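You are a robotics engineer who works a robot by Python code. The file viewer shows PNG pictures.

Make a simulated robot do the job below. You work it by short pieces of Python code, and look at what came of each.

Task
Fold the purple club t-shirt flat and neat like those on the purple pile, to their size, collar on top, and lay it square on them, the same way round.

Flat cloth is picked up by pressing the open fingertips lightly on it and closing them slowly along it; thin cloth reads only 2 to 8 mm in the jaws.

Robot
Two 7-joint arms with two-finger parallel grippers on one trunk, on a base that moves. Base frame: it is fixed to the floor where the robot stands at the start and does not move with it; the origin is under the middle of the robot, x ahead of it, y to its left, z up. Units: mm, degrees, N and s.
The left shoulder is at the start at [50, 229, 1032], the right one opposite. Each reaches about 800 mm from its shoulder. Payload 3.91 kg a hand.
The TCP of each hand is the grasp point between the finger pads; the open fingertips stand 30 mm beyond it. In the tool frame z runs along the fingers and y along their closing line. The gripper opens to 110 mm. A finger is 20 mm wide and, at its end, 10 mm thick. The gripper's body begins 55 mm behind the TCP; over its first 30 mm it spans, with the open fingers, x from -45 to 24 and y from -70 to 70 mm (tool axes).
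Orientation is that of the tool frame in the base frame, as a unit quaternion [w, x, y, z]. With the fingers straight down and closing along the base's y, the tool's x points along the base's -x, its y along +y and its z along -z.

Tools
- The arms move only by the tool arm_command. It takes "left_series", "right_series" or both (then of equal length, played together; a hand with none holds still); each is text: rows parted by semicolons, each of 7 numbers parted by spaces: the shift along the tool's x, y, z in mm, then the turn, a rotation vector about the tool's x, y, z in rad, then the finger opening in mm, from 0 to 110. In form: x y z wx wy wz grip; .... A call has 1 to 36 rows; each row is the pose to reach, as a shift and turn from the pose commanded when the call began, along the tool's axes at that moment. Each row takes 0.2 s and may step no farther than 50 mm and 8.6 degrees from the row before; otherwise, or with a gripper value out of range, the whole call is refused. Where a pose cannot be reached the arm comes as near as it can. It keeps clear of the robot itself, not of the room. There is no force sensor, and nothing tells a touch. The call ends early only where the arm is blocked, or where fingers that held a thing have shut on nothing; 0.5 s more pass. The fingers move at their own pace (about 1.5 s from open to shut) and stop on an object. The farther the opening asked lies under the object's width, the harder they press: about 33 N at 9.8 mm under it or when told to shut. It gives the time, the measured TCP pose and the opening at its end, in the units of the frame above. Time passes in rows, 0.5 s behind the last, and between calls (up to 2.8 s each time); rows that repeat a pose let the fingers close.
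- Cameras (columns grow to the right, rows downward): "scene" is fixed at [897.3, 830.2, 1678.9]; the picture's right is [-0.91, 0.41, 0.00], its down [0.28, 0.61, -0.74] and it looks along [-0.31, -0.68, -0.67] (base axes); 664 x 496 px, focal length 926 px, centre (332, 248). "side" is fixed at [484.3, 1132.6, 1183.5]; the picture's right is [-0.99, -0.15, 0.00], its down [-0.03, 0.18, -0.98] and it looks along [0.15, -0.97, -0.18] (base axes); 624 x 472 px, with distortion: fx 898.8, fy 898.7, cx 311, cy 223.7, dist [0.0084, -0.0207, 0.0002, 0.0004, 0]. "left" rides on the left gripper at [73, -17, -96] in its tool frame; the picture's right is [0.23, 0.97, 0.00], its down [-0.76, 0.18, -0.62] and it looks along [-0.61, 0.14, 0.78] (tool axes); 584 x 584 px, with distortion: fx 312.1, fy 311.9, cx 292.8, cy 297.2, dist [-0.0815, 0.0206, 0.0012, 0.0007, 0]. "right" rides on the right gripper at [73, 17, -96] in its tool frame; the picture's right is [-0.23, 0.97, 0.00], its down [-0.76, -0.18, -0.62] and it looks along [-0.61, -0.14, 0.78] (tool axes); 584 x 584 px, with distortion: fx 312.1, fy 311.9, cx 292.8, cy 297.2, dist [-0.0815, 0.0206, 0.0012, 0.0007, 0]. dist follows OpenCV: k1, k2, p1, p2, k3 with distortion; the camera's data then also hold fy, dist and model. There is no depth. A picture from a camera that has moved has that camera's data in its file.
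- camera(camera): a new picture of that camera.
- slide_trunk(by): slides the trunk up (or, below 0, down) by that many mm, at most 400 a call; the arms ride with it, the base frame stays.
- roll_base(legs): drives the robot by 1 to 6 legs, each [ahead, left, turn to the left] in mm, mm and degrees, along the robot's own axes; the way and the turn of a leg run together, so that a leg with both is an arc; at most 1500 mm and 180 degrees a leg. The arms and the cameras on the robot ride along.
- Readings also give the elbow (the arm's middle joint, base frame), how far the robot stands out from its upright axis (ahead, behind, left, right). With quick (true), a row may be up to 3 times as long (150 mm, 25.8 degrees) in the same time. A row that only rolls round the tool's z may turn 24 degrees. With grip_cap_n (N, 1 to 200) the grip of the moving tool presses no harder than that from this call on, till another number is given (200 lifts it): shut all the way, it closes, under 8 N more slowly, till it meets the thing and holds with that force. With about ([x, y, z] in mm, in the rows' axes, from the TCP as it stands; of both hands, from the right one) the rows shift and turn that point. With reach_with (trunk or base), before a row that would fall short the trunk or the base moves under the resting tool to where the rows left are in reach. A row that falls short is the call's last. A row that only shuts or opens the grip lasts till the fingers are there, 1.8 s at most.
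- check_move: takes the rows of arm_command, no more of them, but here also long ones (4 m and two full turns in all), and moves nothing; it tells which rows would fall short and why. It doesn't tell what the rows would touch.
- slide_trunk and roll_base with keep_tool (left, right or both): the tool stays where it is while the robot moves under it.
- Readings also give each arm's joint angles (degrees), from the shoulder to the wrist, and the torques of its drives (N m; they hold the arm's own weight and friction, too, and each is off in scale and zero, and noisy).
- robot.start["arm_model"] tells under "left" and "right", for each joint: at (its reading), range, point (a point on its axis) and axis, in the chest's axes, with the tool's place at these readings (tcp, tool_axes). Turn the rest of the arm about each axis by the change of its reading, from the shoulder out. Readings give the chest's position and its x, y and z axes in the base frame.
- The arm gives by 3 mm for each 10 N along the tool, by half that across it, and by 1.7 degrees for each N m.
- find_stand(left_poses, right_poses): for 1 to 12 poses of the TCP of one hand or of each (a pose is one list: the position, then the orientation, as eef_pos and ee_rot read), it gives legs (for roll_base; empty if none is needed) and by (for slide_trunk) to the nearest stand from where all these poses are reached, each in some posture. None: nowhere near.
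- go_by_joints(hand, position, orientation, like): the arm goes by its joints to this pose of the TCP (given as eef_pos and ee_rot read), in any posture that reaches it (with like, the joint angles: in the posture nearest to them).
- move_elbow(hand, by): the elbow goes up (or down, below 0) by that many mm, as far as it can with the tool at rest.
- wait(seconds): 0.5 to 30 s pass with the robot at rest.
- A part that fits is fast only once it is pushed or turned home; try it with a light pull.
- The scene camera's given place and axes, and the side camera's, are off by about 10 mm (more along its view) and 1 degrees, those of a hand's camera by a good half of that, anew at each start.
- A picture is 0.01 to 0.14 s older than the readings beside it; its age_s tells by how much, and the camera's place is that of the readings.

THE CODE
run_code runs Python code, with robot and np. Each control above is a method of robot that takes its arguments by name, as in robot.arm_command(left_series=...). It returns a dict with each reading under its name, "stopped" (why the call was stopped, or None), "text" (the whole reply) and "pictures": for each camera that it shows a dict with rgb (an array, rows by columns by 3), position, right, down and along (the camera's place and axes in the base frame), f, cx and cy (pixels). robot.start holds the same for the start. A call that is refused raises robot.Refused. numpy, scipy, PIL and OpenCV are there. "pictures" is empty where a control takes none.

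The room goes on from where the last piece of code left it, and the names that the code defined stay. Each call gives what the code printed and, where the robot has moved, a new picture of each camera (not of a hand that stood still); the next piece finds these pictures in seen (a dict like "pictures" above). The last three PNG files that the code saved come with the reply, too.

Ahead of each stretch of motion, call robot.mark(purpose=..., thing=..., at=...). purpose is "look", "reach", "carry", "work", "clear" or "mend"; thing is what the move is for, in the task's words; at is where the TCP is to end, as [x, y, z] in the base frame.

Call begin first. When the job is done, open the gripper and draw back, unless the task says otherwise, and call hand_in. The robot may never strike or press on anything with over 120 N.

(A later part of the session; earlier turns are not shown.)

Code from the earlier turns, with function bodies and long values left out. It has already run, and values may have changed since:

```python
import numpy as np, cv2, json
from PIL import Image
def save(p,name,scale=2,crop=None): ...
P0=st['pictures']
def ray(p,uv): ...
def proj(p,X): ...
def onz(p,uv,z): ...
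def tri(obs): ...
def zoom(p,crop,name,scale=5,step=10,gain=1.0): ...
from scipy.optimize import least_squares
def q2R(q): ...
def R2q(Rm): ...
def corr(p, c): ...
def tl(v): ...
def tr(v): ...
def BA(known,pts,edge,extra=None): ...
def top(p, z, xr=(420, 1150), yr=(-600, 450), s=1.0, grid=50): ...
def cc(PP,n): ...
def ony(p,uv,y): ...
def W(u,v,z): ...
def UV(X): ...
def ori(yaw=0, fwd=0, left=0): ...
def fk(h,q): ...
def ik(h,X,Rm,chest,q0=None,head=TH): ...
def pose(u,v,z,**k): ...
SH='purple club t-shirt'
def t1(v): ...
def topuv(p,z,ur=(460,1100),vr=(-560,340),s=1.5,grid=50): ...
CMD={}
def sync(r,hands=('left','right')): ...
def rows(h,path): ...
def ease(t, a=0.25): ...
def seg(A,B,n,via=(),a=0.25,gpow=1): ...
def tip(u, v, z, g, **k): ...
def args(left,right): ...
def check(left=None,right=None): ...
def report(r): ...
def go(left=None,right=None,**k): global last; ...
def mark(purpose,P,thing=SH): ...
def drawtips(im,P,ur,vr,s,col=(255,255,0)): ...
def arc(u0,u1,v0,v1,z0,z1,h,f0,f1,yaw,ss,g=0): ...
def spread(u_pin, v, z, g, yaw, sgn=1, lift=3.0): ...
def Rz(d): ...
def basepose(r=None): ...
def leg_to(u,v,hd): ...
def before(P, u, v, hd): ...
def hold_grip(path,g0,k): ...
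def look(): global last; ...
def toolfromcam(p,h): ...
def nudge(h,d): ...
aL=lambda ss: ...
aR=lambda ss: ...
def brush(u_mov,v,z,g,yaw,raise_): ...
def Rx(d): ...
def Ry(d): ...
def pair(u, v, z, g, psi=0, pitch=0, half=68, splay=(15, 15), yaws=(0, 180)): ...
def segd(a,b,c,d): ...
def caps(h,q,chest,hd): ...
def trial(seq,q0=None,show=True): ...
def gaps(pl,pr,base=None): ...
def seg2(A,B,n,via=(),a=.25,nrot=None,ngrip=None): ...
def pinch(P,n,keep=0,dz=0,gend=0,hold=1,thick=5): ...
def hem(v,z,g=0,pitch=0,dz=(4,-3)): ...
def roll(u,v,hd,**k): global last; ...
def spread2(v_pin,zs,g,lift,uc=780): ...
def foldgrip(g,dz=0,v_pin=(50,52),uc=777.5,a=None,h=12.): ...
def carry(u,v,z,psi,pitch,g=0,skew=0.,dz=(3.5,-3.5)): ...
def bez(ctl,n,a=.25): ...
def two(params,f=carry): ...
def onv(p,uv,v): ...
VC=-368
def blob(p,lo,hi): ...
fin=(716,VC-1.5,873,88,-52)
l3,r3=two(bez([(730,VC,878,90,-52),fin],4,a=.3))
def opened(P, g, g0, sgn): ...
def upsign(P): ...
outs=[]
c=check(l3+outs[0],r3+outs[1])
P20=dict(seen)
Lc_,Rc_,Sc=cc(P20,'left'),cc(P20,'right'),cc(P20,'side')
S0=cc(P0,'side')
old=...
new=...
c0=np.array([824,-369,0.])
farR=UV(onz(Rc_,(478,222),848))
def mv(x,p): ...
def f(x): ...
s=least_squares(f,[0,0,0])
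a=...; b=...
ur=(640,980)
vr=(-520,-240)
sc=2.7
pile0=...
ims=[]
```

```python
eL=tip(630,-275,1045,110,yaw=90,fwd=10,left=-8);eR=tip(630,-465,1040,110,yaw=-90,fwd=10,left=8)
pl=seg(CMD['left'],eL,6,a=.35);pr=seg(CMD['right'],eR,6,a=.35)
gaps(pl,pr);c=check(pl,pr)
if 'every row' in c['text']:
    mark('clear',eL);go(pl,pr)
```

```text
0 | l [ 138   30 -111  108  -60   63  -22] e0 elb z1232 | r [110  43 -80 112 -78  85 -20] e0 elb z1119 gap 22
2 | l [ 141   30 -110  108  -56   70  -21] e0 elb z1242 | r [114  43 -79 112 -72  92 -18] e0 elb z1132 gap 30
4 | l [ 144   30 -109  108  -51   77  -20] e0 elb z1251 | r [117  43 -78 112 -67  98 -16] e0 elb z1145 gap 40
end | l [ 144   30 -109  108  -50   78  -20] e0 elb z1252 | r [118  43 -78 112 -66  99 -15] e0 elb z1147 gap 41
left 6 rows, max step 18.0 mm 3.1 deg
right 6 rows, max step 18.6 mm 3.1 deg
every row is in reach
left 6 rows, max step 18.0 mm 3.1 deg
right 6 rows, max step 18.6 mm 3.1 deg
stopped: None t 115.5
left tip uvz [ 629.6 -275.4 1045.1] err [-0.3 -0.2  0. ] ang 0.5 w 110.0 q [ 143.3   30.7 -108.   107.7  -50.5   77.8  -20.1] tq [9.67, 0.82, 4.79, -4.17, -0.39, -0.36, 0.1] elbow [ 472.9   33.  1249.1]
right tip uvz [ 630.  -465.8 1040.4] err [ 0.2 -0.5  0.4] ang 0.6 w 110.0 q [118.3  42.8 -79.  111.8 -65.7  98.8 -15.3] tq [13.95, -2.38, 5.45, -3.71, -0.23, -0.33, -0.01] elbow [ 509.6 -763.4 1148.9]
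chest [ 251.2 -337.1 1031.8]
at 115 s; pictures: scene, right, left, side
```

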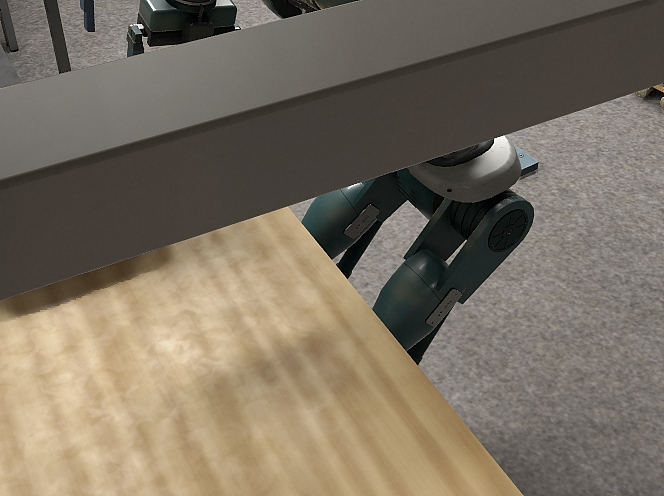

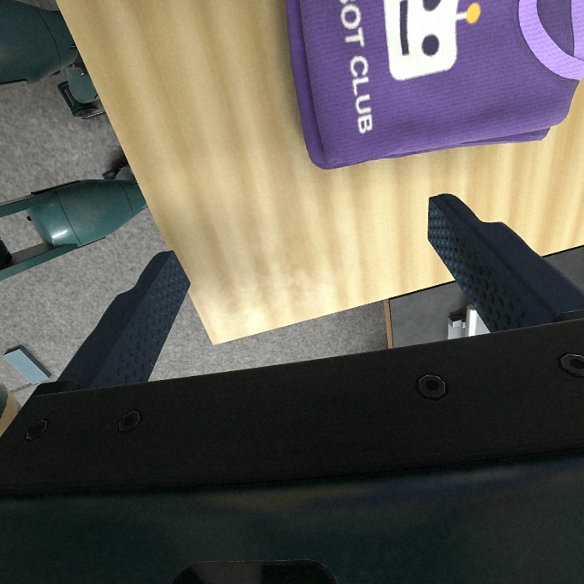

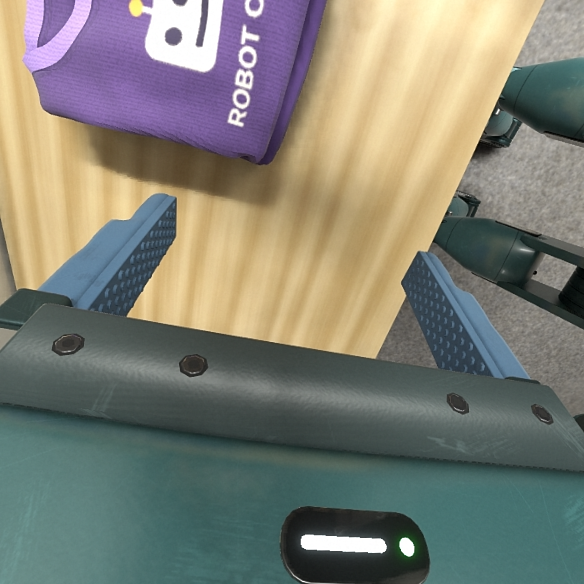

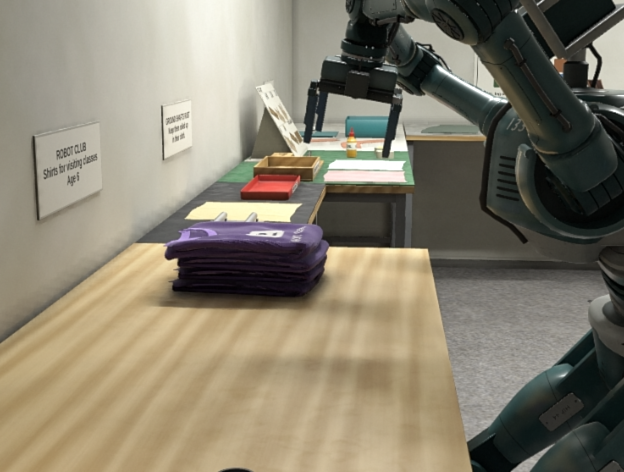

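Request:
hand_in()

```text
Handed in.
```

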